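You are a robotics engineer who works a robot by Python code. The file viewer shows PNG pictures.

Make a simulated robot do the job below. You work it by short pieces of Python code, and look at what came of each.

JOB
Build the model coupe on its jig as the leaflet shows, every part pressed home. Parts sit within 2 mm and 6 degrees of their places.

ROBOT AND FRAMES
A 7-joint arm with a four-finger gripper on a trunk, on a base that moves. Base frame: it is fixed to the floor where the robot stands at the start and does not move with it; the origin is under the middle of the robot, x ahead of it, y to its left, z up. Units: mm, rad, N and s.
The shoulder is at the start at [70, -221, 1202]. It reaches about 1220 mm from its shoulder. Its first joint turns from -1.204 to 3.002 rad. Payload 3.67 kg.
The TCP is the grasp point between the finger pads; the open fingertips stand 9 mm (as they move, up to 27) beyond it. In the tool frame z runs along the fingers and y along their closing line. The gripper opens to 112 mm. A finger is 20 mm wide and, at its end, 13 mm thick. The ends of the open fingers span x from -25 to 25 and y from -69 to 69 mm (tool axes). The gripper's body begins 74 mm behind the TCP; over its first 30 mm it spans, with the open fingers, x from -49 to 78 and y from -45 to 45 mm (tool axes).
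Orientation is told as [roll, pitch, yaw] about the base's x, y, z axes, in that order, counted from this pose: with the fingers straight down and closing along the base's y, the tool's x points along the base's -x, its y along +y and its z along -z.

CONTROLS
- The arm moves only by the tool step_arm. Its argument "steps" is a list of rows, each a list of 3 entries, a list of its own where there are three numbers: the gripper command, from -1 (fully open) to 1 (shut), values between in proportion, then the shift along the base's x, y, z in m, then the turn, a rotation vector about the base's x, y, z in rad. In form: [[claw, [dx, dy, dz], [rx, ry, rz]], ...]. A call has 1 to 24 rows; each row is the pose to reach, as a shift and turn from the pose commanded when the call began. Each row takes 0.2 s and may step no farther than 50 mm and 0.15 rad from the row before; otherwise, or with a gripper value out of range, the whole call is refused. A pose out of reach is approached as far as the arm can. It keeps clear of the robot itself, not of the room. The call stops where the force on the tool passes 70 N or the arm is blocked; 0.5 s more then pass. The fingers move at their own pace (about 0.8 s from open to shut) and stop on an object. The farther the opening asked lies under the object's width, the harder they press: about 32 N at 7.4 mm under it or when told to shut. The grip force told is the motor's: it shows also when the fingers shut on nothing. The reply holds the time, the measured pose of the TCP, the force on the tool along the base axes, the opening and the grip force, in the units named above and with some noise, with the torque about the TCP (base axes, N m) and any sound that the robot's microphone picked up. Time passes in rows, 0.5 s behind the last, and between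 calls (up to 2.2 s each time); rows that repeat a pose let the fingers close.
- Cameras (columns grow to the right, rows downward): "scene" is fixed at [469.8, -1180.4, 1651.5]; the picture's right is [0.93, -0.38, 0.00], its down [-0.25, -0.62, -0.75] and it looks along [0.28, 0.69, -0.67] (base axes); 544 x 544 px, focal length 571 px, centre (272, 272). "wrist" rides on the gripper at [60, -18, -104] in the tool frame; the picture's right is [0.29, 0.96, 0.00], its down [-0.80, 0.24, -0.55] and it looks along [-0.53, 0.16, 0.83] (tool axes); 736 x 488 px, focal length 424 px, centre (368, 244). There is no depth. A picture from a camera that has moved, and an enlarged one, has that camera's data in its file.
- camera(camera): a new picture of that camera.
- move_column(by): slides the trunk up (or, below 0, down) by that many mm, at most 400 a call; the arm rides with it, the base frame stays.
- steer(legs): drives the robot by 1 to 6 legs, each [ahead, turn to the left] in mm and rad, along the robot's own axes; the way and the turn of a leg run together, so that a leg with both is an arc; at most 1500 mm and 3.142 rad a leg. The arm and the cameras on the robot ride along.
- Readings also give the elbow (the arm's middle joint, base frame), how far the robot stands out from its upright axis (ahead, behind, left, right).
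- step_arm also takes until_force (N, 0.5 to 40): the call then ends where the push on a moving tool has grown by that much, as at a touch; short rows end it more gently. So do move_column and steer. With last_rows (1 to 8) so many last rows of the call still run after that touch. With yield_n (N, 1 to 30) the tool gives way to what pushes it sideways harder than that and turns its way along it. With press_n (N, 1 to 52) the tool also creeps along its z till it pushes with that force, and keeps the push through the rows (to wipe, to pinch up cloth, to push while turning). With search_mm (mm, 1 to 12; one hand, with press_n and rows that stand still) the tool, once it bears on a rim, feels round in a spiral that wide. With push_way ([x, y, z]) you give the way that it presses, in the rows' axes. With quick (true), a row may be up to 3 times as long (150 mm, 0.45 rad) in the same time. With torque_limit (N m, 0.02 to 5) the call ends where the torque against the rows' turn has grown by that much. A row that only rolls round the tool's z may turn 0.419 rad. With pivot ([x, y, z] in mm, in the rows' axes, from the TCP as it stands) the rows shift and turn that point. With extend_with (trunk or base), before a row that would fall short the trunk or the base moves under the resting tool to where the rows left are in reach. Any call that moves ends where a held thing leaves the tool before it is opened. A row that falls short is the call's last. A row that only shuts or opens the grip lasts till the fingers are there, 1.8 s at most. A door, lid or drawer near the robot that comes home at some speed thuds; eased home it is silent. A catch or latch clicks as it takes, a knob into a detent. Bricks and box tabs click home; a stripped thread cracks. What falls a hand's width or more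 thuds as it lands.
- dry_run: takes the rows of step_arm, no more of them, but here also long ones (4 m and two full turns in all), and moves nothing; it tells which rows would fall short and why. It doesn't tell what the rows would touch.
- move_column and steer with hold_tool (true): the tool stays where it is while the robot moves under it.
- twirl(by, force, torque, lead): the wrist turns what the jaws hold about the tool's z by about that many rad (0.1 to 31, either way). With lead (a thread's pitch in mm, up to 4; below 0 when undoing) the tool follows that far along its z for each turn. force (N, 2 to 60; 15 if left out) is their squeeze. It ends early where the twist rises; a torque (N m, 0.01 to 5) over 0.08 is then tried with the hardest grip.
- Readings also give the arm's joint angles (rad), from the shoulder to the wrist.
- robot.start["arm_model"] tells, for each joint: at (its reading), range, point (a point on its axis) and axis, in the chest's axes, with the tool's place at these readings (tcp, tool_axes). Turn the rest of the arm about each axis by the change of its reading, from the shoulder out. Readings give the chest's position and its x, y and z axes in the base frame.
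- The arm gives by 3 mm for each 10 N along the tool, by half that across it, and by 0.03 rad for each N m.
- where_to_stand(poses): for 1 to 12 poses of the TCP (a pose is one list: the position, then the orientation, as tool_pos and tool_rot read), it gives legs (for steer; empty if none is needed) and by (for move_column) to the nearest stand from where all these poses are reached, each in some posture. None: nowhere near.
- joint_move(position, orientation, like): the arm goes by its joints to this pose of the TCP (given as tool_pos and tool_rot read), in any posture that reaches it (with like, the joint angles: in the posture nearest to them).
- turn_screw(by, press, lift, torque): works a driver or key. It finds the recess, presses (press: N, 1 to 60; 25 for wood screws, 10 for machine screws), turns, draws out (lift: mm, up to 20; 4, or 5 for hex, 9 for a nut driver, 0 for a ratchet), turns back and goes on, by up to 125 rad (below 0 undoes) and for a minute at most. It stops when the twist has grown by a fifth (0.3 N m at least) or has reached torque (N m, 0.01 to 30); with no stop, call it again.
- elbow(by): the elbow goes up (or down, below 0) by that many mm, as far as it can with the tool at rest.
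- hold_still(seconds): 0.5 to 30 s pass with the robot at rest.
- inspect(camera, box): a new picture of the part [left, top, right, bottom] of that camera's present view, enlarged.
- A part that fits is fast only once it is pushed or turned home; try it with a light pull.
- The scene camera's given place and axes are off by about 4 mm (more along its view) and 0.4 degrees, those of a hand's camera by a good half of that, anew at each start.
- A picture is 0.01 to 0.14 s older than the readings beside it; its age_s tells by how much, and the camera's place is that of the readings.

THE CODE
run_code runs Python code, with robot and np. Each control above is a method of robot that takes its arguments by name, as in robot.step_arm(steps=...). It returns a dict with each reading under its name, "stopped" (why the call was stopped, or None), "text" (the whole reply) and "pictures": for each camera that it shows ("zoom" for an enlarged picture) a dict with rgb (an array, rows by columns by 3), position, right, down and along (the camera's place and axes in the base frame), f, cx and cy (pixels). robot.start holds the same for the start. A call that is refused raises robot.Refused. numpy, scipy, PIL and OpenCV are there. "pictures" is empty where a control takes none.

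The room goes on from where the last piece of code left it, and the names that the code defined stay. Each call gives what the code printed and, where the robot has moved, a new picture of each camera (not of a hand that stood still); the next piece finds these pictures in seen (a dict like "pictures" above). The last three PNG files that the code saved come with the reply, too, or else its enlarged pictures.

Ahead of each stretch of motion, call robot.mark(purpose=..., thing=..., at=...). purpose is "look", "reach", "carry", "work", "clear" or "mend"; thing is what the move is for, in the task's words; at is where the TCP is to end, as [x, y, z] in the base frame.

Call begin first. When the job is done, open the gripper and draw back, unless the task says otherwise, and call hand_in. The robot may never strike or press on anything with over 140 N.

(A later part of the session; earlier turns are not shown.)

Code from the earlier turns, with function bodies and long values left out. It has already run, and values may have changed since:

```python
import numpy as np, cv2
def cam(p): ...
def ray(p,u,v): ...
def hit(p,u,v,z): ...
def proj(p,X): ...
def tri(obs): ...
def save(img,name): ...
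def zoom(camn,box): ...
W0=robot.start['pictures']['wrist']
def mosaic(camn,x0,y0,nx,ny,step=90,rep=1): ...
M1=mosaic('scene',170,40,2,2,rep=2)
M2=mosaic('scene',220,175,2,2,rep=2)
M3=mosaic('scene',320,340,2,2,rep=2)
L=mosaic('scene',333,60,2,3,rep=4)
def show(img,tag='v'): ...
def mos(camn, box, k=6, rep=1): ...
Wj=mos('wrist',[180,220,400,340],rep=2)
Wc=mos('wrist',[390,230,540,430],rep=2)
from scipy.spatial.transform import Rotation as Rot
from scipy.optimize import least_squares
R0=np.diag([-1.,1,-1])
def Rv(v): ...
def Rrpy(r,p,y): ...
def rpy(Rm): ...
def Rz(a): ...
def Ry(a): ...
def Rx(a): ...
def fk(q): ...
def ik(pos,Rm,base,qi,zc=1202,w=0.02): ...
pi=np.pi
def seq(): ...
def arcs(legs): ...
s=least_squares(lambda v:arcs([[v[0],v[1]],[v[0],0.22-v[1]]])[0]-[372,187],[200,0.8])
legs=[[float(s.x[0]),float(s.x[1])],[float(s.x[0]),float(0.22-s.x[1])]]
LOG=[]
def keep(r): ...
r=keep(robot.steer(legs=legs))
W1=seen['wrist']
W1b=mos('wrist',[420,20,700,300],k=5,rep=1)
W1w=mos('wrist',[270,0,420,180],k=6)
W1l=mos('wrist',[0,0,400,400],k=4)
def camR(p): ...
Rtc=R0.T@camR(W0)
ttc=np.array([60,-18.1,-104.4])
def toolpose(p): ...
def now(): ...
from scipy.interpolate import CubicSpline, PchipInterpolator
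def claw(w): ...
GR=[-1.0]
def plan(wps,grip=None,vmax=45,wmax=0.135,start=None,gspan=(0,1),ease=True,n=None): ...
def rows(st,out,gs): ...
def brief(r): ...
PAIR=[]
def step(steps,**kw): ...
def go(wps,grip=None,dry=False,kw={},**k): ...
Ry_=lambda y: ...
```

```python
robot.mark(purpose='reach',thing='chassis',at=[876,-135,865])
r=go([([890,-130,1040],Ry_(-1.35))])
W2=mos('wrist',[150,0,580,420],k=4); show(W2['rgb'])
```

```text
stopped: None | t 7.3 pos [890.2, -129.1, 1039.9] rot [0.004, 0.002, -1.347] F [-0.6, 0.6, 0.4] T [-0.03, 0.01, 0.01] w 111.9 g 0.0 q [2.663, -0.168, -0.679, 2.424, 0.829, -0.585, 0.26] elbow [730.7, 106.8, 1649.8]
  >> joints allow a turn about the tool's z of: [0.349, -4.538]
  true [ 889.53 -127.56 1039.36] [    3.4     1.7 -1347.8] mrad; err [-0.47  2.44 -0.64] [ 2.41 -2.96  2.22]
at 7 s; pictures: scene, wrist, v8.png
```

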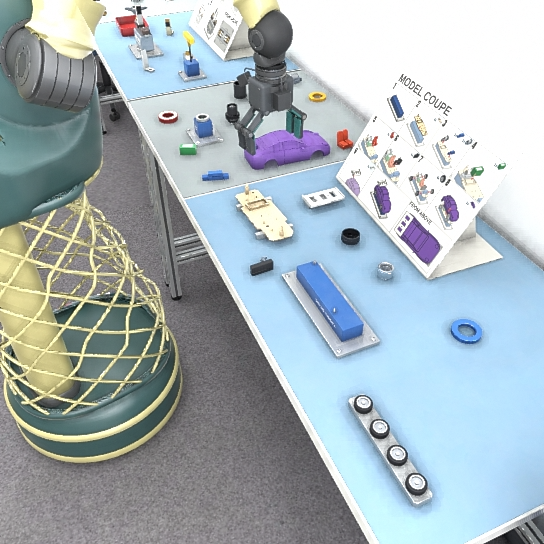

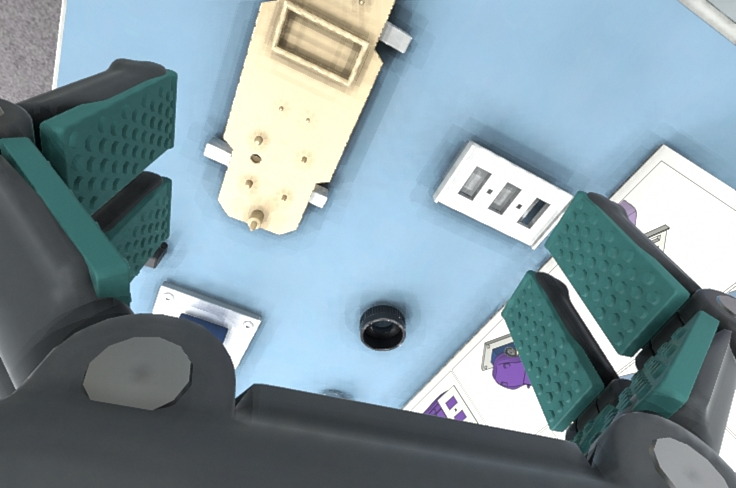

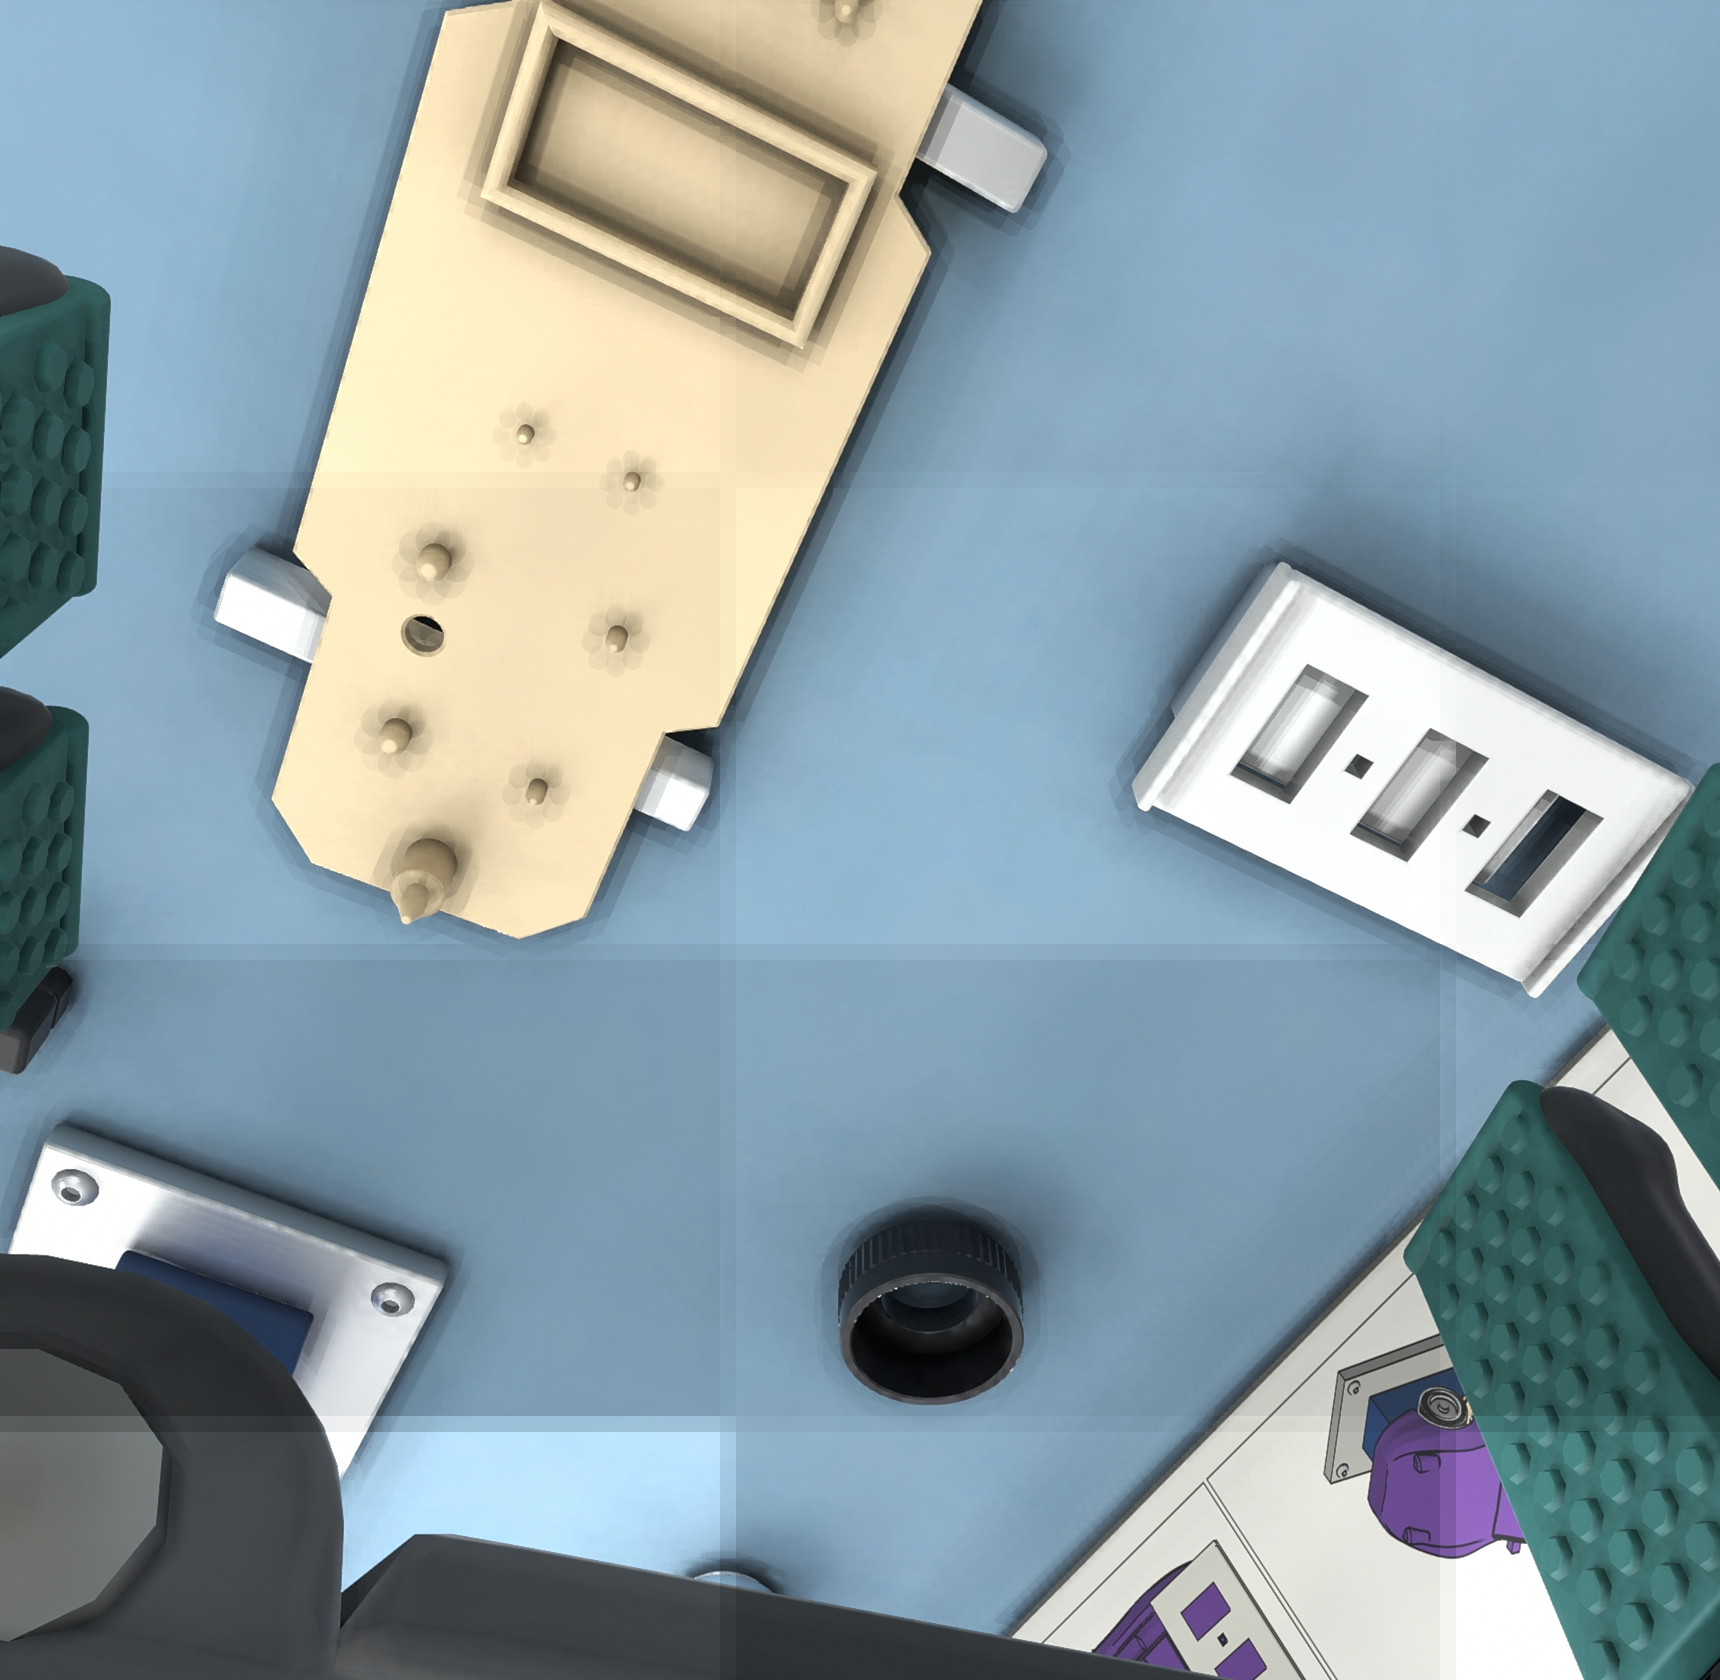

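```python
VIEW={}; OBS={}
def addview(n,p,kind): VIEW[n]=(p,kind)
def ob(view,**pts):
    for k,uv in pts.items(): OBS.setdefault(k,{})[view]=uv
for n,p in dict(M1=M1,M2=M2,M3=M3,L=L).items(): addview(n,p,'s')
for n,p in dict(Wj=Wj,Wc=Wc,W1b=W1b,W1w=W1w,W2=W2,W1l=W1l).items(): addview(n,p,'w')
def crops(p,pts,h=24,k=5,cols=6,name='c'):
    tiles=[]
    for lab,(u,v) in pts.items():
        A=np.array([[k,0,-(u-h)*k+0.5*k-0.5],[0,k,-(v-h)*k+0.5*k-0.5]],float)
        t=cv2.warpAffine(p['rgb'],A,(2*h*k,2*h*k),flags=cv2.INTER_CUBIC).copy()
        c=h*k
        for a,b in (((c-14,c),(c-4,c)),((c+4,c),(c+14,c)),((c,c-14),(c,c-4)),((c,c+4),(c,c+14))): cv2.line(t,a,b,(255,0,0),1)
        cv2.putText(t,f'{lab} {u:.0f},{v:.0f}',(2,14),0,0.45,(255,0,255),1); tiles.append(t)
    while len(tiles)%cols: tiles.append(np.zeros_like(tiles[0]))
    return show(np.vstack([np.hstack(tiles[i:i+cols]) for i in range(0,len(tiles),cols)]),name)
def snap(p,uv,win=5):
    g=cv2.cvtColor(p['rgb'],cv2.COLOR_RGB2GRAY).astype(np.float32)
    c=np.float32([[uv[0]-.5,uv[1]-.5]]).reshape(1,1,2); cv2.cornerSubPix(g,c,(win,win),(-1,-1),(3,40,0.01)); return tuple(c.ravel()+.5)
ob('M2',blkFR=(736,936),blkFL=(862,891),blkRR=(460,547),blkbFR=(731,1001),blkbRR=(459,611),pinF=(688,802),pinR=(569,511),scrFR=(714,1051),scrFL=(921,979),scrRR=(404,600),
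 holeF=(285,308),c1=(297,386),c2=(333,390),c3=(430,362),c4=(440,337),n1=(246,320),n2=(223,322),n3=(389,277),n4=(401,269),n5=(302,151),wh1=(590,138),wh2=(649,122),
 wA=(534,135),wB=(564,127),wC=(588,157),wD=(558,165),wE=(593,119),wF=(622,112),wG=(647,141),wH=(617,149),wI=(650,104),wJ=(679,97),wK=(706,125),wL=(676,133),trayFR=(181,206),trayFL=(294,173),trayRR=(150,170),trayRL=(263,140))
ob('Wj',blkFR=(147,286),blkFL=(135,450),blkRR=(1111,482),blkbFR=(196,197),blkbRR=(1110,386),pinF=(373,395),pinR=(1027,632),scrFR=(111,123),scrFL=(95,396),scrRR=(1185,351),scrRL=(1100,593))
ob('Wc',holeF=(588,542),c1=(432,460),c2=(372,485),c3=(318,612),c4=(348,651),n1=(611,487),n2=(647,466),n3=(520,678),n4=(528,705),wh1=(534,1013),wh2=(494,1074),
 wA=(607,972),wB=(587,1003),wC=(502,989),wD=(521,958),wE=(565,1036),wF=(546,1065),wG=(463,1051),wH=(482,1022),wI=(526,1096),wJ=(508,1124),wK=(426,1111),wL=(444,1083))
ob('W1w',wh1=(572,21),wh2=(490,202),wE=(624,112),wF=(583,199),wG=(437,116),wH=(477,26),wI=(542,287),wJ=(504,368),wK=(361,290),wL=(399,207))
ob('W2',holeF=(423,635),c1=(273,798),c2=(312,862),c3=(519,938),c4=(585,917),n1=(332,597),n2=(294,551),n3=(665,733),n4=(719,726),n5=(931,252),wh1=(1358,766),wh2=(1476,826),
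 wA=(1308,664),wB=(1369,695),wC=(1290,803),wD=(1229,773),wE=(1429,728),wF=(1489,758),wG=(1408,861),wH=(1350,832),wI=(1548,789),wJ=(1604,818),wK=(1520,917),wL=(1465,890),scrRR=(72,1192),scrRL=(391,1304),trayFR=(482,196),trayFL=(802,347),trayRL=(876,173))
for v in ('M2','Wc','W2'):
    crops(VIEW[v][0],{k:o[v] for k,o in OBS.items() if v in o},h=16,k=5,cols=8)
for yaw in (-1.9,-2.4,-3.1): go([([890,-128,1040],Ry_(yaw))],dry=True)
r=robot.dry_run(steps=[[-1,[0,0,0],[0,0,0]]]); print(r.keys())
```

```text
6 rows: every row is in reach
9 rows: every row is in reach
14 rows: every row is in reach
dict_keys(['stopped', 'text', 'every row is in reach', 'pictures'])
at 7 s; pictures: scene, wrist, c9.png, c10.png, c11.png
```

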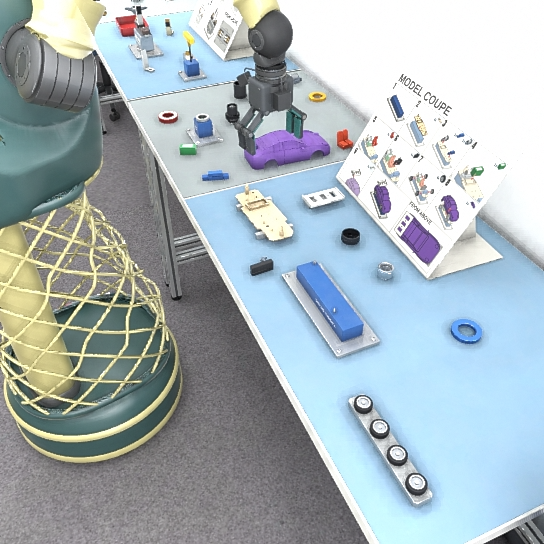

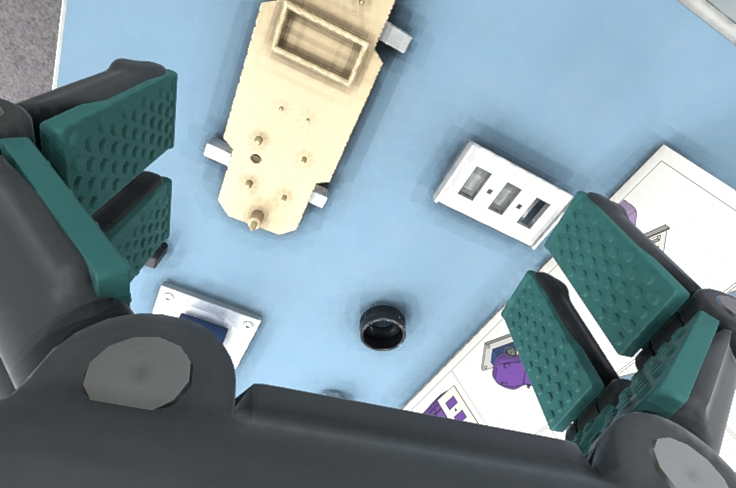

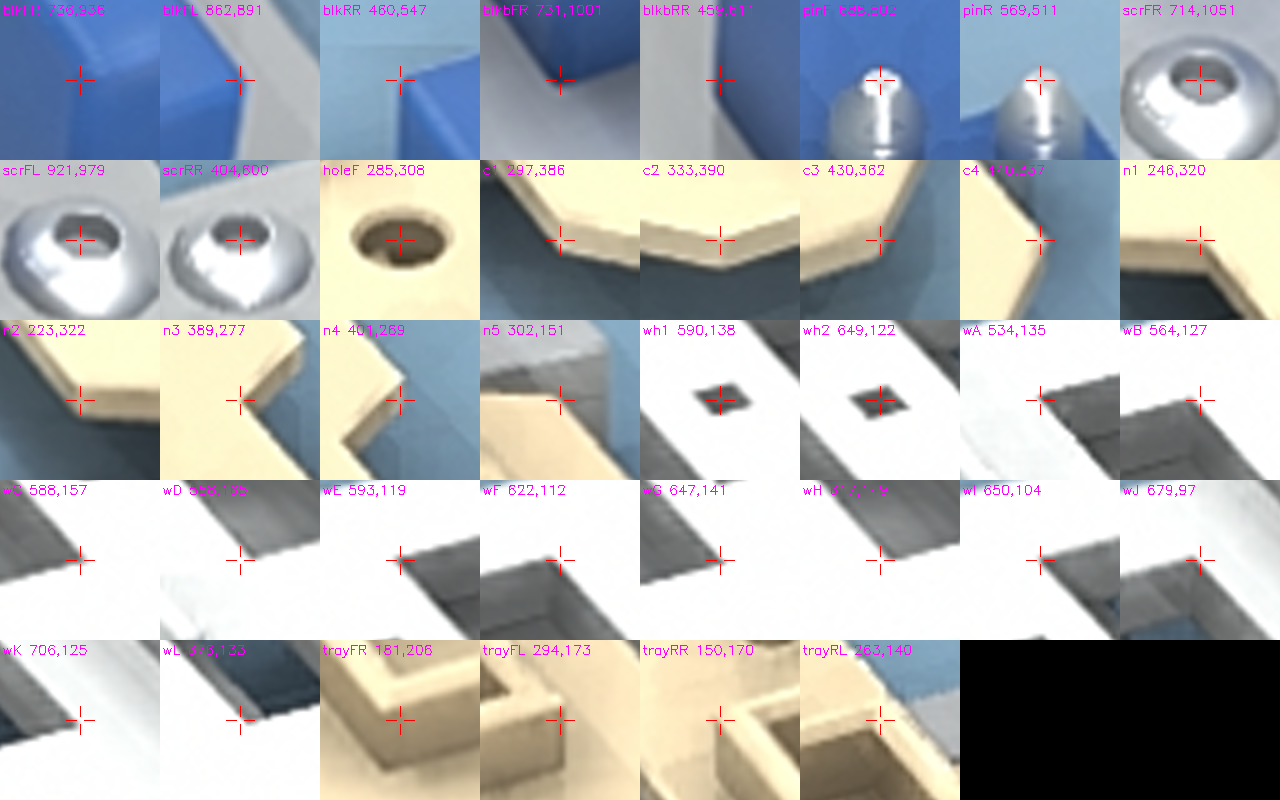

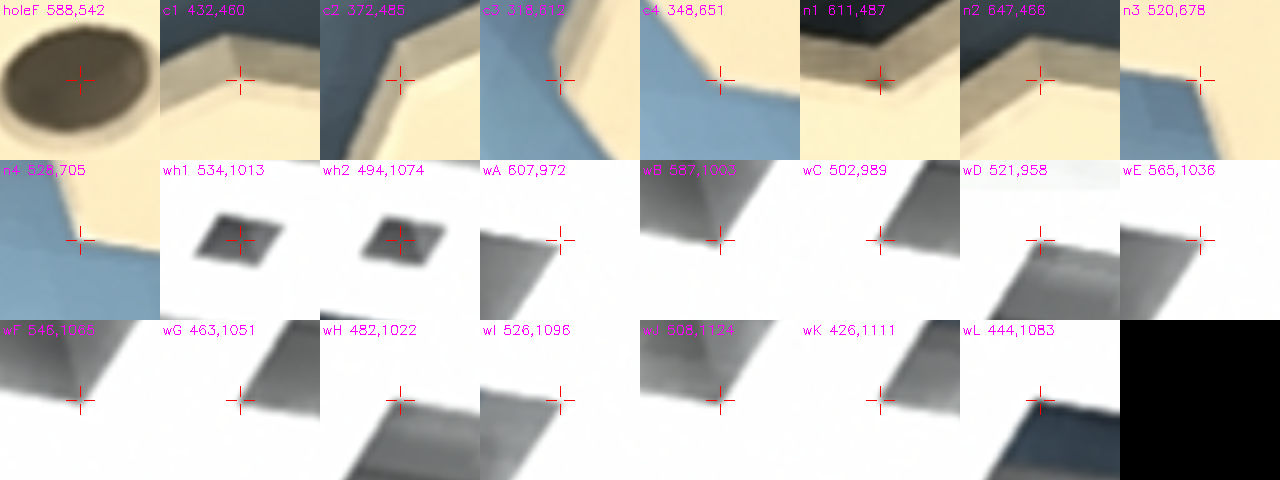

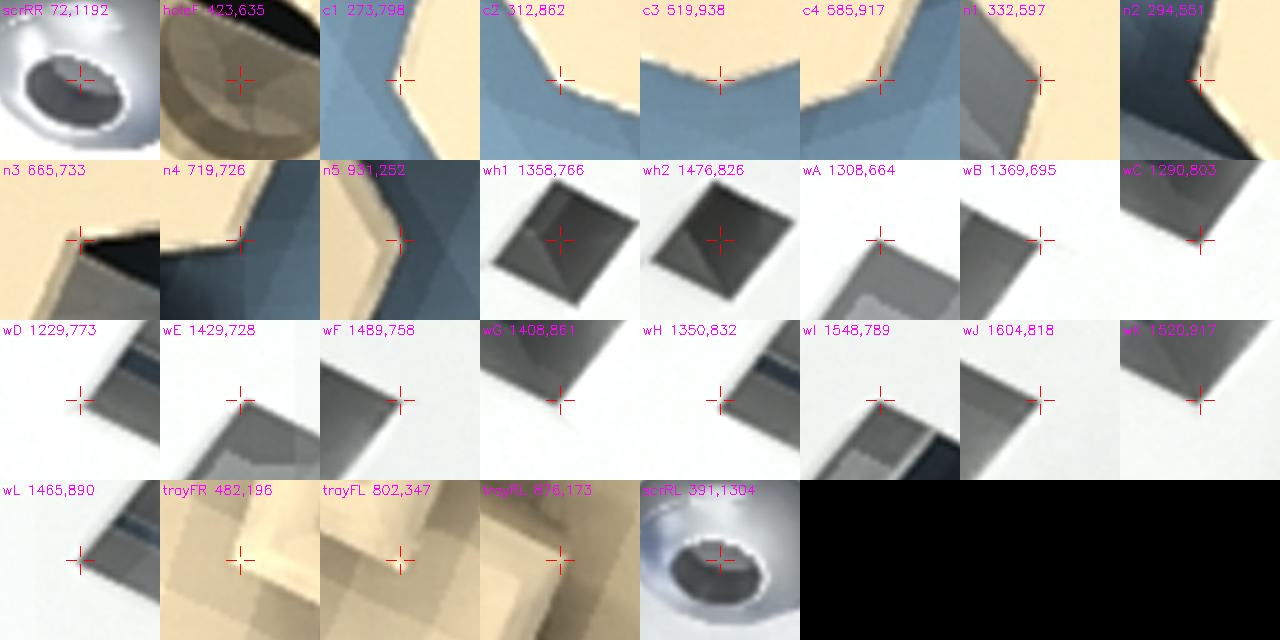

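```python
ob('M2',blkFR=(736,935),scrFR=(714.7,1050.3),scrFL=(922.3,978),scrRR=(404,598.5),holeF=(285.3,307.3),c1=(297,383.3),c2=(333,389),c3=(430,358.5),c4=(440,336),n1=(247,319),n2=(223,320),n4=(401.7,264.5),n5=(301.5,149.7),
 wD=(560.5,164.5),wH=(620,148.5),wL=(678.5,133),wB=(563,126.7),wF=(621,111.7),wJ=(678,96.7),wC=(589,157),wG=(648,141),trayFR=(178,204),trayFL=(294,171),trayRR=(149.5,168),trayRL=(263,138),pinF=(688,802),pinR=(569,511))
ob('Wc',holeF=(588,543),c1=(432,460.3),c2=(372,485),n1=(612,488.5),n2=(646.5,466),wA=(607,973))
ob('W2',scrRR=(70.7,1194.3),scrRL=(390.3,1306.3),c4=(584,917),n3=(663,731),n4=(716,726),n5=(927,252.5),n2=(295,551),wh1=(1359,766.5),wh2=(1476.5,826))
ob('M1',pegR=(517,623),pegL=(498,596),bB1=(684,660),bB2=(675,612),bD=(815,642),bW1=(826,629),bR1=(560,661))
ob('W1b',pegR=(1130,301),pegL=(1232,382),bB1=(692,526),bB2=(767,582),bD=(466,776),bW1=(457,823),bR1=(962,293))
ob('L',lfBL=(35-18,702),lf1=(53-18,697),lf2=(160-18,522),lf3=(275-18,333))
ob('W1w',lfBL=(747,817),lf1=(692,820))
W1l_=lambda u,v:(1600-u,1600-v)
ob('W1l',lf2=W1l_(143,786),lf3=W1l_(250,445))
POSE={'Wj':0,'Wc':0,'W1b':1,'W1w':1,'W1l':1,'W2':2}
CAL=np.zeros(12)
def corr(p,kind,cal=None,dp=None):
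    cal=CAL if cal is None else cal
    c=cal[:6] if kind=='w' else cal[6:12]
    Rc=camR(p); q=dict(p); q['position']=p['position']+Rc@c[:3]; Rn=Rc@Rv(c[3:]/1000)
    if dp is not None: q['position']=q['position']+dp[:3]; Rn=Rv(dp[3:]/1000)@Rn
    q['right'],q['down'],q['along']=Rn.T; return q
def bundle(sp=0.01,sr=0.01,verbose=True,extra=None):
    global CAL,XP,DP
    keys=[k for k,o in OBS.items() if len(o)>=2]
    X0=np.array([tri([(corr(*VIEW[v]),*uv) for v,uv in OBS[k].items()])[0] for k in keys])
    ids=sorted(set(POSE.values())); nP=len(ids)
    byv={v:([i for i,k in enumerate(keys) if v in OBS[k]],np.array([OBS[k][v] for k in keys if v in OBS[k]])) for v in VIEW}
    def f(x,det=False):
        cal=x[:12]; dp=x[12:12+6*nP].reshape(-1,6); X=x[12+6*nP:].reshape(-1,3); res=[];D={}
        for v,(ii,uv) in byv.items():
            if not ii: continue
            p,kind=VIEW[v]; q=corr(p,kind,cal,dp[ids.index(POSE[v])] if kind=='w' else None)
            e=proj(q,X[ii])-uv; D[v]=(ii,e)
            dist=np.linalg.norm(X[ii]-q['position'],axis=1); sg=np.hypot(1.0,0.12*q['f']/dist)
            res.append((e/sg[:,None]).ravel())
        res.append(cal/np.array([1.5]*3+[2.5]*3+[3,3,5,5,5,5])); res.append((dp/np.array([sp]*3+[sr]*3)).ravel())
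        if extra: res.append(extra(dict(zip(keys,X))))
        return D if det else np.concatenate(res)
    s=least_squares(f,np.r_[CAL,np.zeros(6*nP),X0.ravel()],loss='soft_l1',f_scale=2,x_scale=1.0)
    CAL=s.x[:12]; DP=dict(zip(ids,s.x[12:12+6*nP].reshape(-1,6))); XP=dict(zip(keys,s.x[12+6*nP:].reshape(-1,3)))
    if verbose:
        C=np.linalg.inv(s.jac.T@s.jac)
        print('cost',round(s.cost,1),'n',len(s.fun)-len(s.x),'\nCAL',CAL,'\n sd',np.sqrt(np.diag(C))[:12]); 
        if sp>0.02: print({i:d for i,d in DP.items()})
        for v,(ii,e) in f(s.x,True).items():
            print(v,'rms',np.sqrt((e**2).mean()).round(2),[(keys[i],ee.round(1).tolist()) for i,ee in zip(ii,e) if np.abs(ee).max()>3])
bundle()
bundle(0.6,1.5)
for k in XP: print(k,XP[k],end='; ')
```

```text
cost 38.7 n 117 
CAL [ 1.14  1.65  1.26  6.41 -0.63  2.11  2.77 -3.84 10.68  4.89 -9.27 -0.95] 
 sd [0.54 0.92 1.41 0.69 1.39 0.9  1.73 2.33 2.27 2.05 1.41 1.34]
M1 rms 0.69 []
M2 rms 0.7 []
L rms 0.52 []
Wj rms 0.57 []
Wc rms 0.42 []
W1b rms 0.27 []
W1w rms 0.52 []
W2 rms 0.38 []
W1l rms 0.42 []
cost 34.1 n 117 
CAL [ 0.94  0.11  0.32  2.54 -0.53  1.2   0.77 -3.37  7.22  4.58 -7.67 -3.08] 
 sd [0.81 1.05 1.32 1.76 1.73 1.65 2.26 2.39 3.16 2.15 1.84 2.29]
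{0: array([-0.39, -0.15, -0.21, -1.37,  1.13, -0.13]), 1: array([ 0.13,  0.21, -0.09,  0.63, -0.3 ,  0.43]), 2: array([ 0.17, -0.18,  0.27,  0.29, -0.5 , -0.78])}
M1 rms 0.74 []
M2 rms 0.66 []
L rms 0.35 []
Wj rms 0.6 []
Wc rms 0.44 []
W1b rms 0.28 []
W1w rms 0.46 []
W2 rms 0.4 []
W1l rms 0.29 []
blkFR [ 849.07 -573.69  891.49]; blkFL [ 892.01 -572.47  891.71]; blkRR [ 843.88 -380.35  890.85]; blkbFR [ 849.74 -573.55  860.69]; blkbRR [ 843.51 -380.85  860.99]; pinF [ 855.46 -526.87  901.08]; pinR [ 880.29 -387.8   900.71]; scrFR [ 834.96 -590.97  862.76]; scrFL [ 907.04 -588.91  862.83]; scrRR [ 828.4  -368.79  862.54]; holeF [ 848.45 -207.3   869.58]; c1 [ 836.15 -250.39  868.89]; c2 [ 846.74 -259.79  868.94]; c3 [ 886.67 -256.42  868.84]; c4 [ 895.48 -245.56  869.57]; n1 [ 832.56 -208.75  868.99]; n2 [ 824.49 -204.34  868.51]; n3 [ 892.1  -203.67  869.29]; n4 [ 899.78 -198.15  869.36]; n5 [ 892.55 -112.4   869.54]; wh1 [1003.55 -148.6   869.86]; wh2 [1029.98 -147.72  869.87]; wA [ 983.67 -137.43  869.54]; wB [ 996.59 -136.86  869.41]; wC [ 997.21 -160.57  869.8 ]; wD [ 984.14 -161.14  869.85]; wE [1009.96 -136.52  869.64]; wF [1022.92 -135.96  869.56]; wG [1023.76 -159.69  869.77]; wH [1010.76 -160.08  869.84]; wI [1036.36 -135.49  869.68]; wJ [1049.22 -134.99  869.69]; wK [1050.01 -158.82  870.05]; wL [1037.14 -159.18  870.02]; trayFR [ 831.54 -136.68  875.29]; trayFL [ 882.   -132.56  875.05]; trayRL [ 879.89 -105.99  874.53]; scrRL [ 900.41 -366.56  862.51]; pegR [933.05  86.14 909.68]; pegL [933.65 112.49 909.58]; bB1 [999.88  58.32 892.13]; bB2 [999.72  67.19 910.92]; bD [1061.39   56.43  889.  ]; bW1 [1069.71   60.37  891.58]; bR1 [945.33  66.62 898.74]; lfBL [1094.52  -62.76  857.2 ]; lf1 [1097.61  -72.35  864.51]; lf2 [1140.83  -72.44  938.82]; lf3 [1185.48  -72.28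 1014.93];
at 7 s; pictures: none, as the robot has not moved
```

```python
bundle(0.3,0.7,verbose=False)
F112=mos('wrist',[130,50,620,330],k=3)
r=go([([859,-158,945],Ry_(-pi/2+0.082))],grip=claw(96))
W3=mos('wrist',[130,0,620,400],k=3); show(W3['rgb'])
S3=mos('scene',[215,140,305,250],rep=1); show(cv2.resize(S3['rgb'],None,fx=1.5,fy=1.5,interpolation=cv2.INTER_CUBIC))
show(F112['rgb'])
```

```text
stopped: None | t 9.1 pos [861.5, -160.8, 944.6] rot [-0.005, -0.002, -1.49] F [0.5, -0.1, -0.8] T [0.03, 0.0, 0.01] w 95.5 g 0.0 q [2.581, 0.108, -0.618, 2.463, 0.981, -0.279, 0.166] elbow [800.7, -19.9, 1623.5]
  >> joints allow a turn about the tool's z of: [3.142, -5.236]
  true [ 860.96 -160.94  944.42] [   -4.     -1.5 -1490.2] mrad; err [ 1.96 -2.94 -0.58] [-1.87  3.91 -1.41]
at 9 s; pictures: scene, wrist, v12.png, v13.png, v14.png
```

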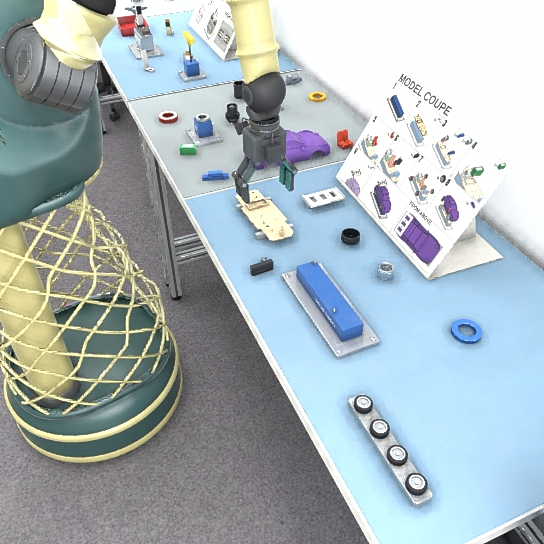

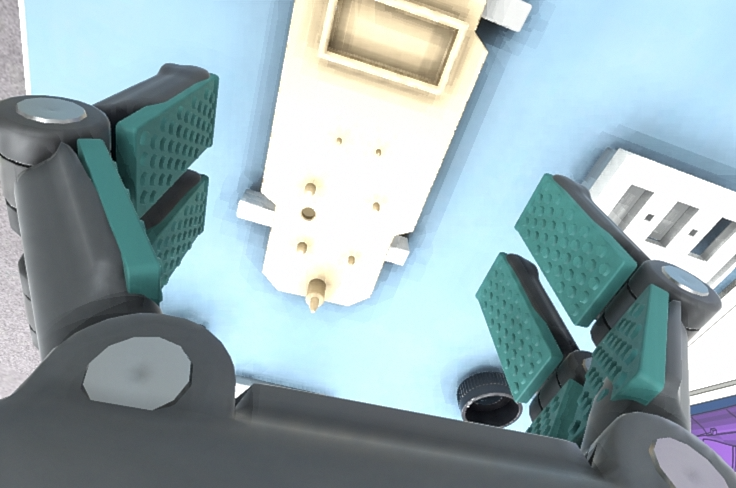

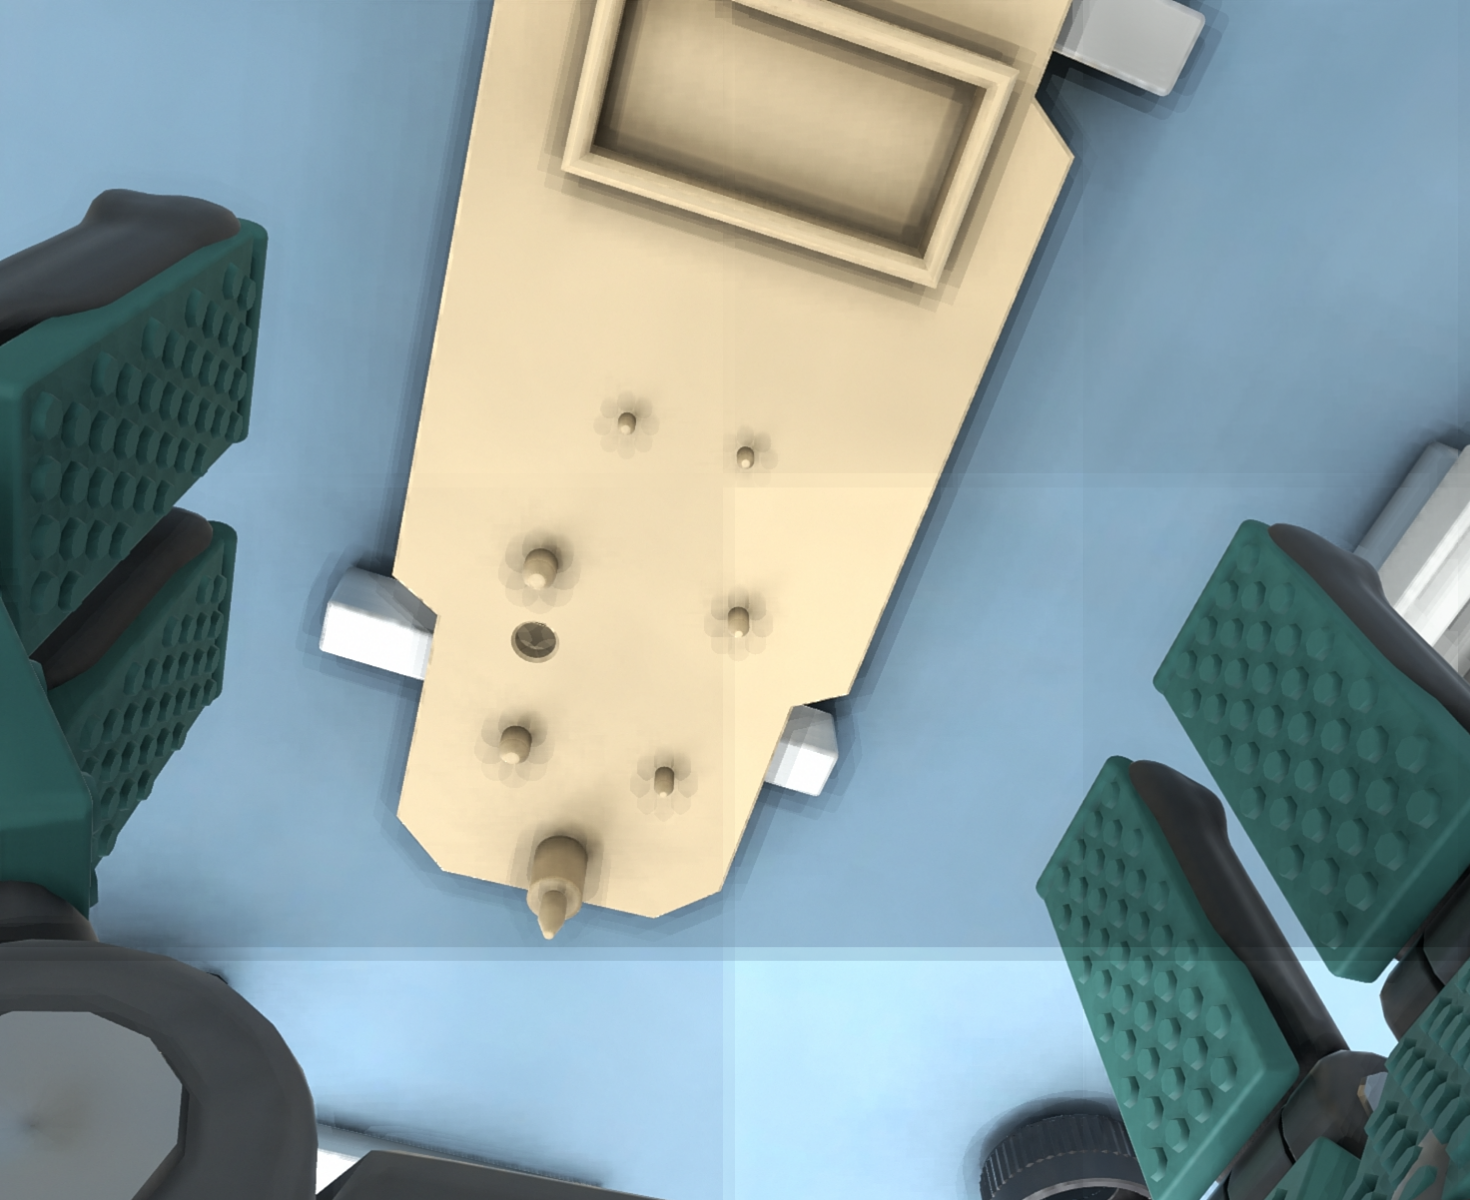

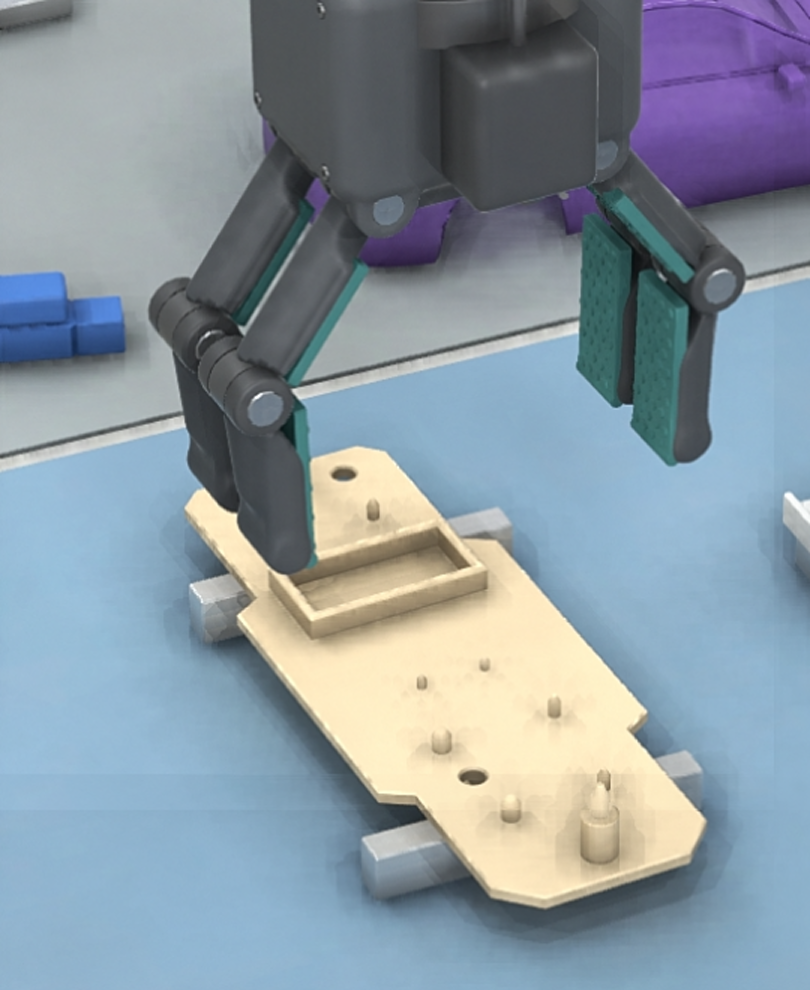

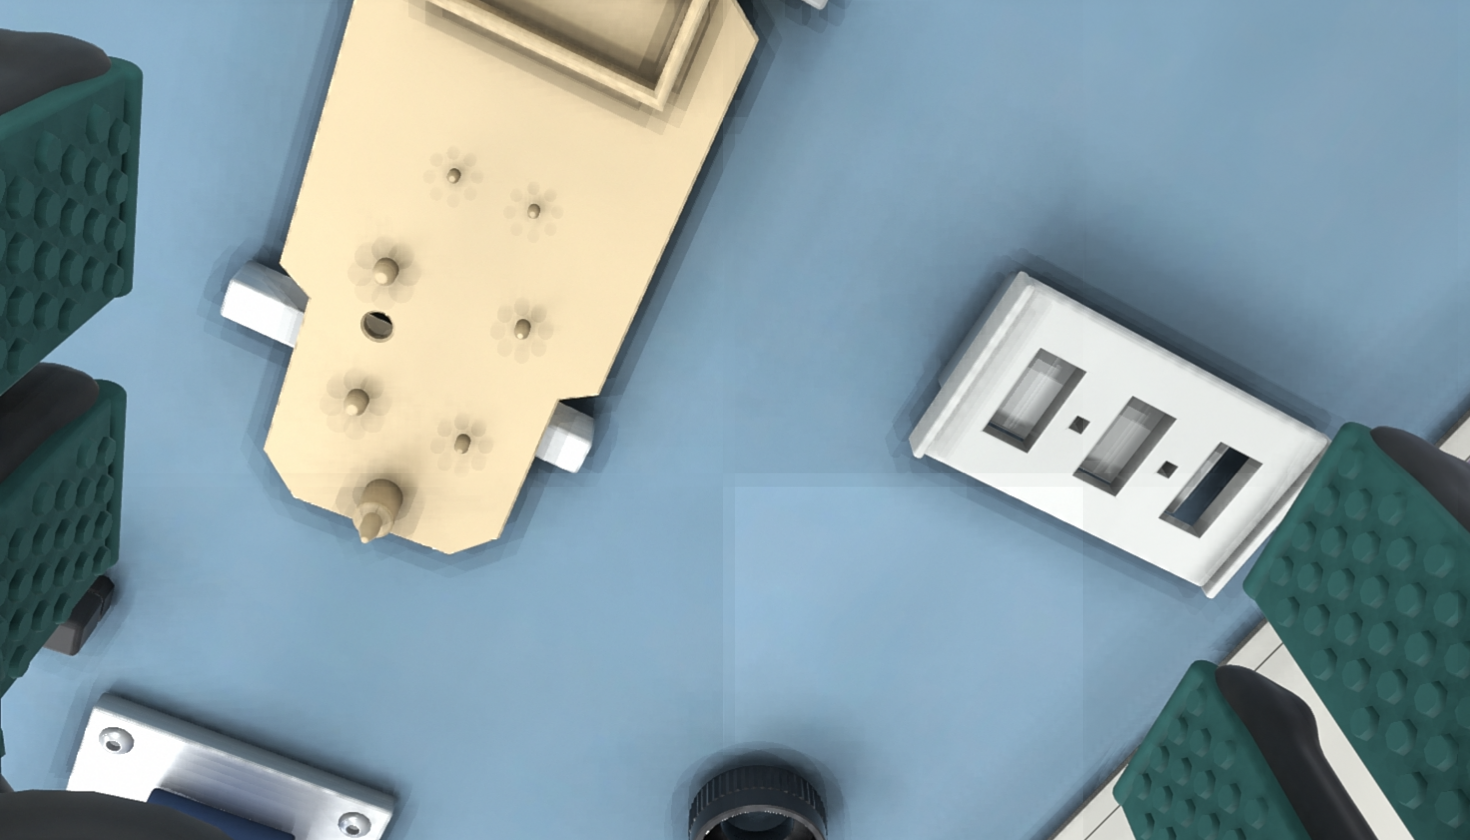

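```python
addview('W3',W3,'w'); POSE['W3']=3
W3w=mos('wrist',[600,170,736,270],k=4); addview('W3w',W3w,'w'); POSE['W3w']=3
ob('W3',holeF=(534,641.5),c1=(398,816),c2=(443,870),c3=(654,917),c4=(720,890),n1=(437,616),n2=(393,575),n3=(791,706),n4=(846,694),n5=(1072,157),trayFR=(562,169),trayFL=(936,288),trayRL=(1018,71),
   postF=(548,935),axFR=(510,757),axFL=(663,794),dashR=(536,580),dashL=(738,634),seatR=(626,428),seatL=(745,463),rest1=(321,649),rest2=(819,795))
ob('W2',postF=(406,919),axFR=(389,748),axFL=(534,801),dashR=(429,572),dashL=(613,648),seatR=(523,439),seatL=(630,486),rest1=(215,619),rest2=(688,830))
ob('Wc',postF=(404,626),axFR=(508,553),axFL=(469,631),dashR=(655,566),dashL=(602,662),seatL=(718,651))
ob('M2',postF=(372,312),axFR=(311,324),axFL=(373,305),dashR=(264,279),dashL=(340,257),seatL=(293,230),seatR=(251,242))
for k in ('rest1','rest2'): OBS.pop(k)
q=corr(W3w,'w'); 
for k in ('wh1','wh2','wA','wB','wE','wF','wG','wH','wI','wL'):
    uv=proj(q,XP[k]); print(k,uv,end=' ')
    if k[1]!='h': OBS[k]['W3w']=snap(W3w,snap(W3w,uv,9),5); print(OBS[k]['W3w'],end=' ')
    print()
bundle(0.3,0.7)
for k in XP: print(k,XP[k],end='; ')
def toolcam(p):
    t,Rt=toolpose(p); q=corr(p,'w'); o=dict(q); o['position']=Rt.T@(q['position']-t)
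    for k in ('right','down','along'): o[k]=Rt.T@q[k]
    return o
def hitp(p,u,v,n,d):
    r_=ray(p,u,v); n=np.array(n,float); return p['position']+r_*(d-n@p['position'])/(n@r_)
print()
for p,w,Lp,Rp in ((F112,111.9,[(143,68),(132,292),(126,388),(118,562)],[(1343,423),(1243,590),(1194,661),(1113,794)]),(W3,95.5,[(267,228),(247,438),(236,530),(221,697)],[(1243,520),(1153,682),(1108,757),(1036,888)])):
    tc=toolcam(p)
    print(w,[hitp(tc,*uv,[0,1,0],-w/2).round(1).tolist() for uv in Lp],[hitp(tc,*uv,[0,1,0],w/2).round(1).tolist() for uv in Rp])
show(W3w['rgb'])
```

```text
wh1 [204.15 187.57] 
wh2 [380.24 249.71] 
wA [133.14  53.1 ] (np.float32(125.96553), np.float32(56.649082)) 
wB [225.54  85.32] (np.float32(219.038), np.float32(90.70048)) 
wE [319.03 120.99] (np.float32(311.5114), np.float32(123.84858)) 
wF [407.44 152.12] (np.float32(400.31302), np.float32(156.20045)) 
wG [269.48 308.88] (np.float32(261.73422), np.float32(312.46362)) 
wH [185.27 280.14] (np.float32(176.6041), np.float32(283.7273)) 
wI [497.5  185.12] (np.float32(488.86078), np.float32(187.9997)) 
wL [356.5  338.62] (np.float32(356.49744), np.float32(338.61823)) 
cost 63.7 n 192 
CAL [ 0.8   0.58  0.53  4.29 -0.56  1.77  2.43 -3.03  8.44  4.92 -9.11 -0.96] 
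 sd [0.51 0.91 1.28 1.22 1.38 1.19 1.98 2.14 2.39 1.87 1.57 1.57]
{0: array([-0.21, -0.11, -0.2 , -0.73,  0.86, -0.11]), 1: array([ 0.09,  0.16, -0.08,  0.31, -0.18,  0.15]), 2: array([ 0.23, -0.38, -0.06, -0.25, -0.29, -0.42]), 3: array([-0.15,  0.28,  0.37,  0.08, -0.13,  0.23])}
M1 rms 0.73 []
M2 rms 0.73 []
L rms 0.45 []
Wj rms 0.6 []
Wc rms 0.6 []
W1b rms 0.27 []
W1w rms 0.6 []
W2 rms 0.49 []
W1l rms 0.36 []
W3 rms 0.59 []
W3w rms 1.32 [('wL', [-4.4, 1.5])]
blkFR [ 848.92 -573.58  891.29]; blkFL [ 891.82 -572.38  891.44]; blkRR [ 843.83 -380.36  890.75]; blkbFR [ 849.51 -573.42  860.55]; blkbRR [ 843.39 -380.86  860.95]; pinF [ 855.36 -526.8   900.86]; pinR [ 880.23 -387.82  900.53]; scrFR [ 834.74 -590.82  862.63]; scrFL [ 906.74 -588.8   862.59]; scrRR [ 828.37 -368.74  862.43]; holeF [ 848.4  -207.46  869.65]; c1 [ 836.16 -250.54  868.98]; c2 [ 846.75 -259.87  868.91]; c3 [ 886.59 -256.54  868.8 ]; c4 [ 895.48 -245.6   869.38]; n1 [ 832.56 -208.92  869.09]; n2 [ 824.42 -204.55  868.69]; n3 [ 891.98 -203.85  869.29]; n4 [ 899.61 -198.35  869.34]; n5 [ 892.49 -112.72  869.81]; wh1 [1003.3  -148.93  869.77]; wh2 [1029.73 -148.06  869.72]; wA [ 983.4  -137.79  869.41]; wB [ 996.35 -137.28  869.43]; wC [ 996.99 -160.87  869.7 ]; wD [ 983.93 -161.45  869.77]; wE [1009.71 -136.85  869.46]; wF [1022.67 -136.33  869.48]; wG [1023.46 -160.11  869.64]; wH [1010.45 -160.51  869.68]; wI [1036.11 -135.85  869.44]; wJ [1048.98 -135.35  869.51]; wK [1049.75 -159.17  869.85]; wL [1037.01 -159.31  869.88]; trayFR [ 831.54 -137.    875.6 ]; trayFL [ 882.04 -132.92  875.43]; trayRL [ 879.89 -106.33  874.89]; scrRL [ 900.3  -366.57  862.3 ]; pegR [933.08  85.65 909.99]; pegL [933.7  111.93 909.92]; bB1 [999.8   57.84 892.26]; bB2 [999.68  66.72 911.03]; bD [1061.26   55.93  888.97];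 bW1 [1069.58   59.86  891.54]; bR1 [945.31  66.15 899.01]; lfBL [1094.27  -63.19  857.03]; lf1 [1097.37  -72.76  864.31]; lf2 [1140.83  -72.76  938.31]; lf3 [1185.81  -72.49 1014.16]; postF [ 865.86 -248.31  890.37]; axFR [ 851.02 -226.96  875.36]; axFL [ 877.05 -224.77  874.7 ]; dashR [ 845.45 -193.95  875.23]; dashL [ 877.32 -191.57  874.62]; seatR [ 850.34 -167.31  872.61]; seatL [ 868.26 -165.99  872.42]; 
111.9 [[24.3, -56.0, 7.4], [4.1, -56.0, 7.4], [-5.7, -56.0, 7.1], [-26.3, -56.0, 7.2]] [[24.8, 56.0, 5.4], [5.4, 56.0, 4.5], [-4.6, 56.0, 5.1], [-24.2, 56.0, 4.6]]
95.5 [[24.5, -47.8, 14.1], [4.2, -47.8, 14.5], [-5.6, -47.8, 13.8], [-26.7, -47.8, 14.6]] [[24.9, 47.8, 12.0], [5.7, 47.8, 11.6], [-4.6, 47.8, 12.0], [-23.9, 47.8, 11.4]]
at 9 s; pictures: v15.png
```

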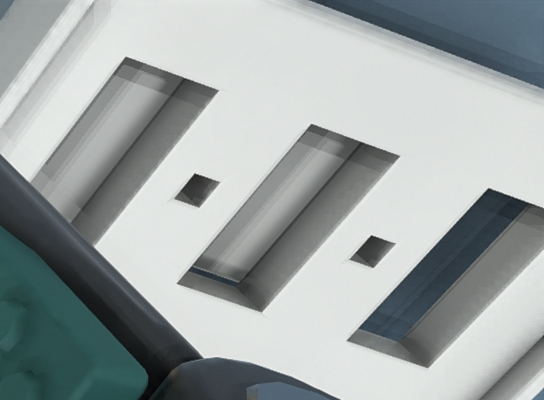

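```python
OBS['wL'].pop('W3w')
def tipz(w): return 27-61+np.sqrt(61**2-((w-25.4)/2)**2)
r=go([([858.45,-158.6,883.5],Ry_(-pi/2+0.0826))],grip=claw(88),vmax=22)
show(mos('scene',[215,160,305,250])['rgb'])
```

```text
stopped: None | t 10.8 pos [855.4, -157.1, 883.5] rot [0.004, 0.003, -1.488] F [-0.6, -0.8, -0.4] T [0.01, 0.02, 0.03] w 87.4 g 0.0 q [2.553, 0.354, -0.499, 2.454, 1.018, -0.019, 0.094] elbow [819.3, -137.1, 1582.4]
  >> joints allow a turn about the tool's z of: [3.316, -6.283]
  true [ 855.94 -156.71  883.96] [    4.6     3.8 -1489.8] mrad; err [-2.51  1.89  0.46] [ 4.15 -4.25 -1.58]
at 11 s; pictures: scene, wrist, v16.png
```

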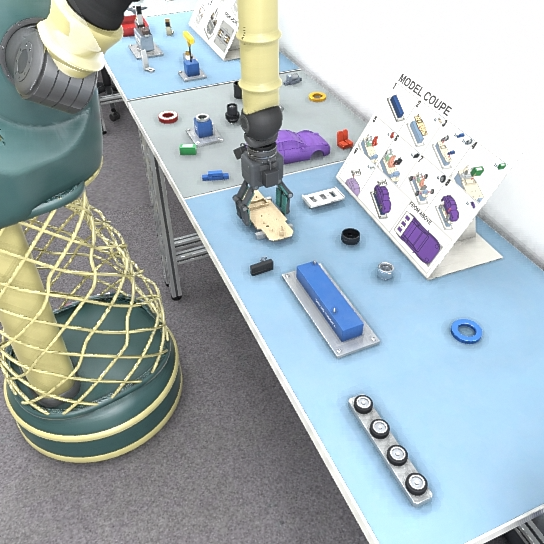

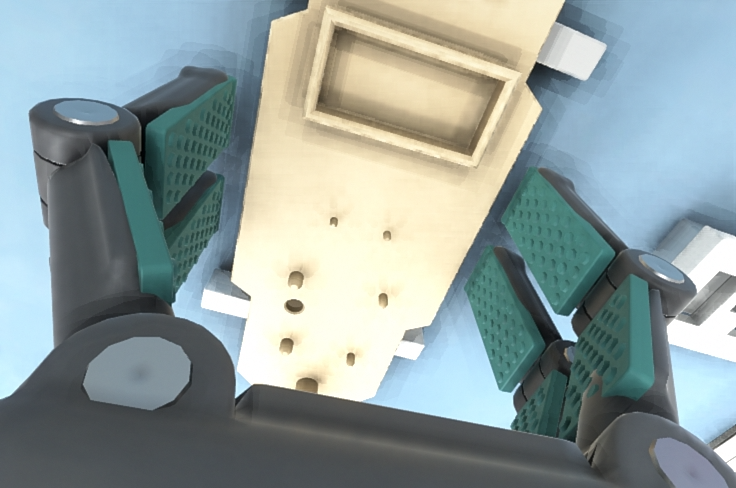

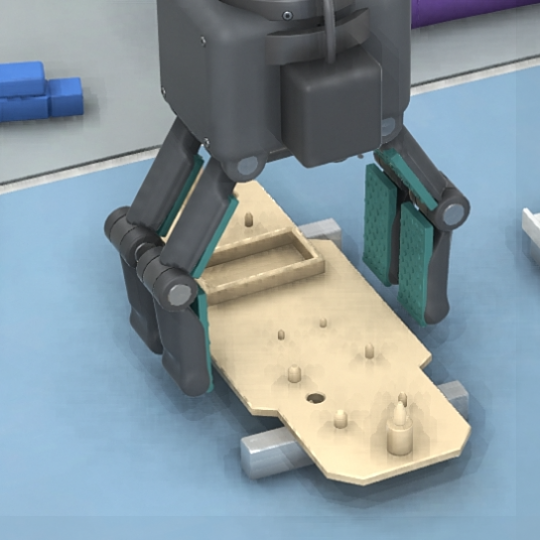

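```python
W4=mos('wrist',[190,0,620,410],k=3); addview('W4',W4,'w'); POSE['W4']=4
q=corr(W4,'w')
pp={k:proj(q,XP[k]) for k in ('holeF','n1','n2','n3','n4','n5','trayFR','trayFL','trayRL','axFR','axFL','dashR','dashL','seatR','seatL','c4')}
crops(W4,pp,h=30,k=3,cols=8); show(W4['rgb'])
```

```text
at 11 s; pictures: c17.png, v18.png
```

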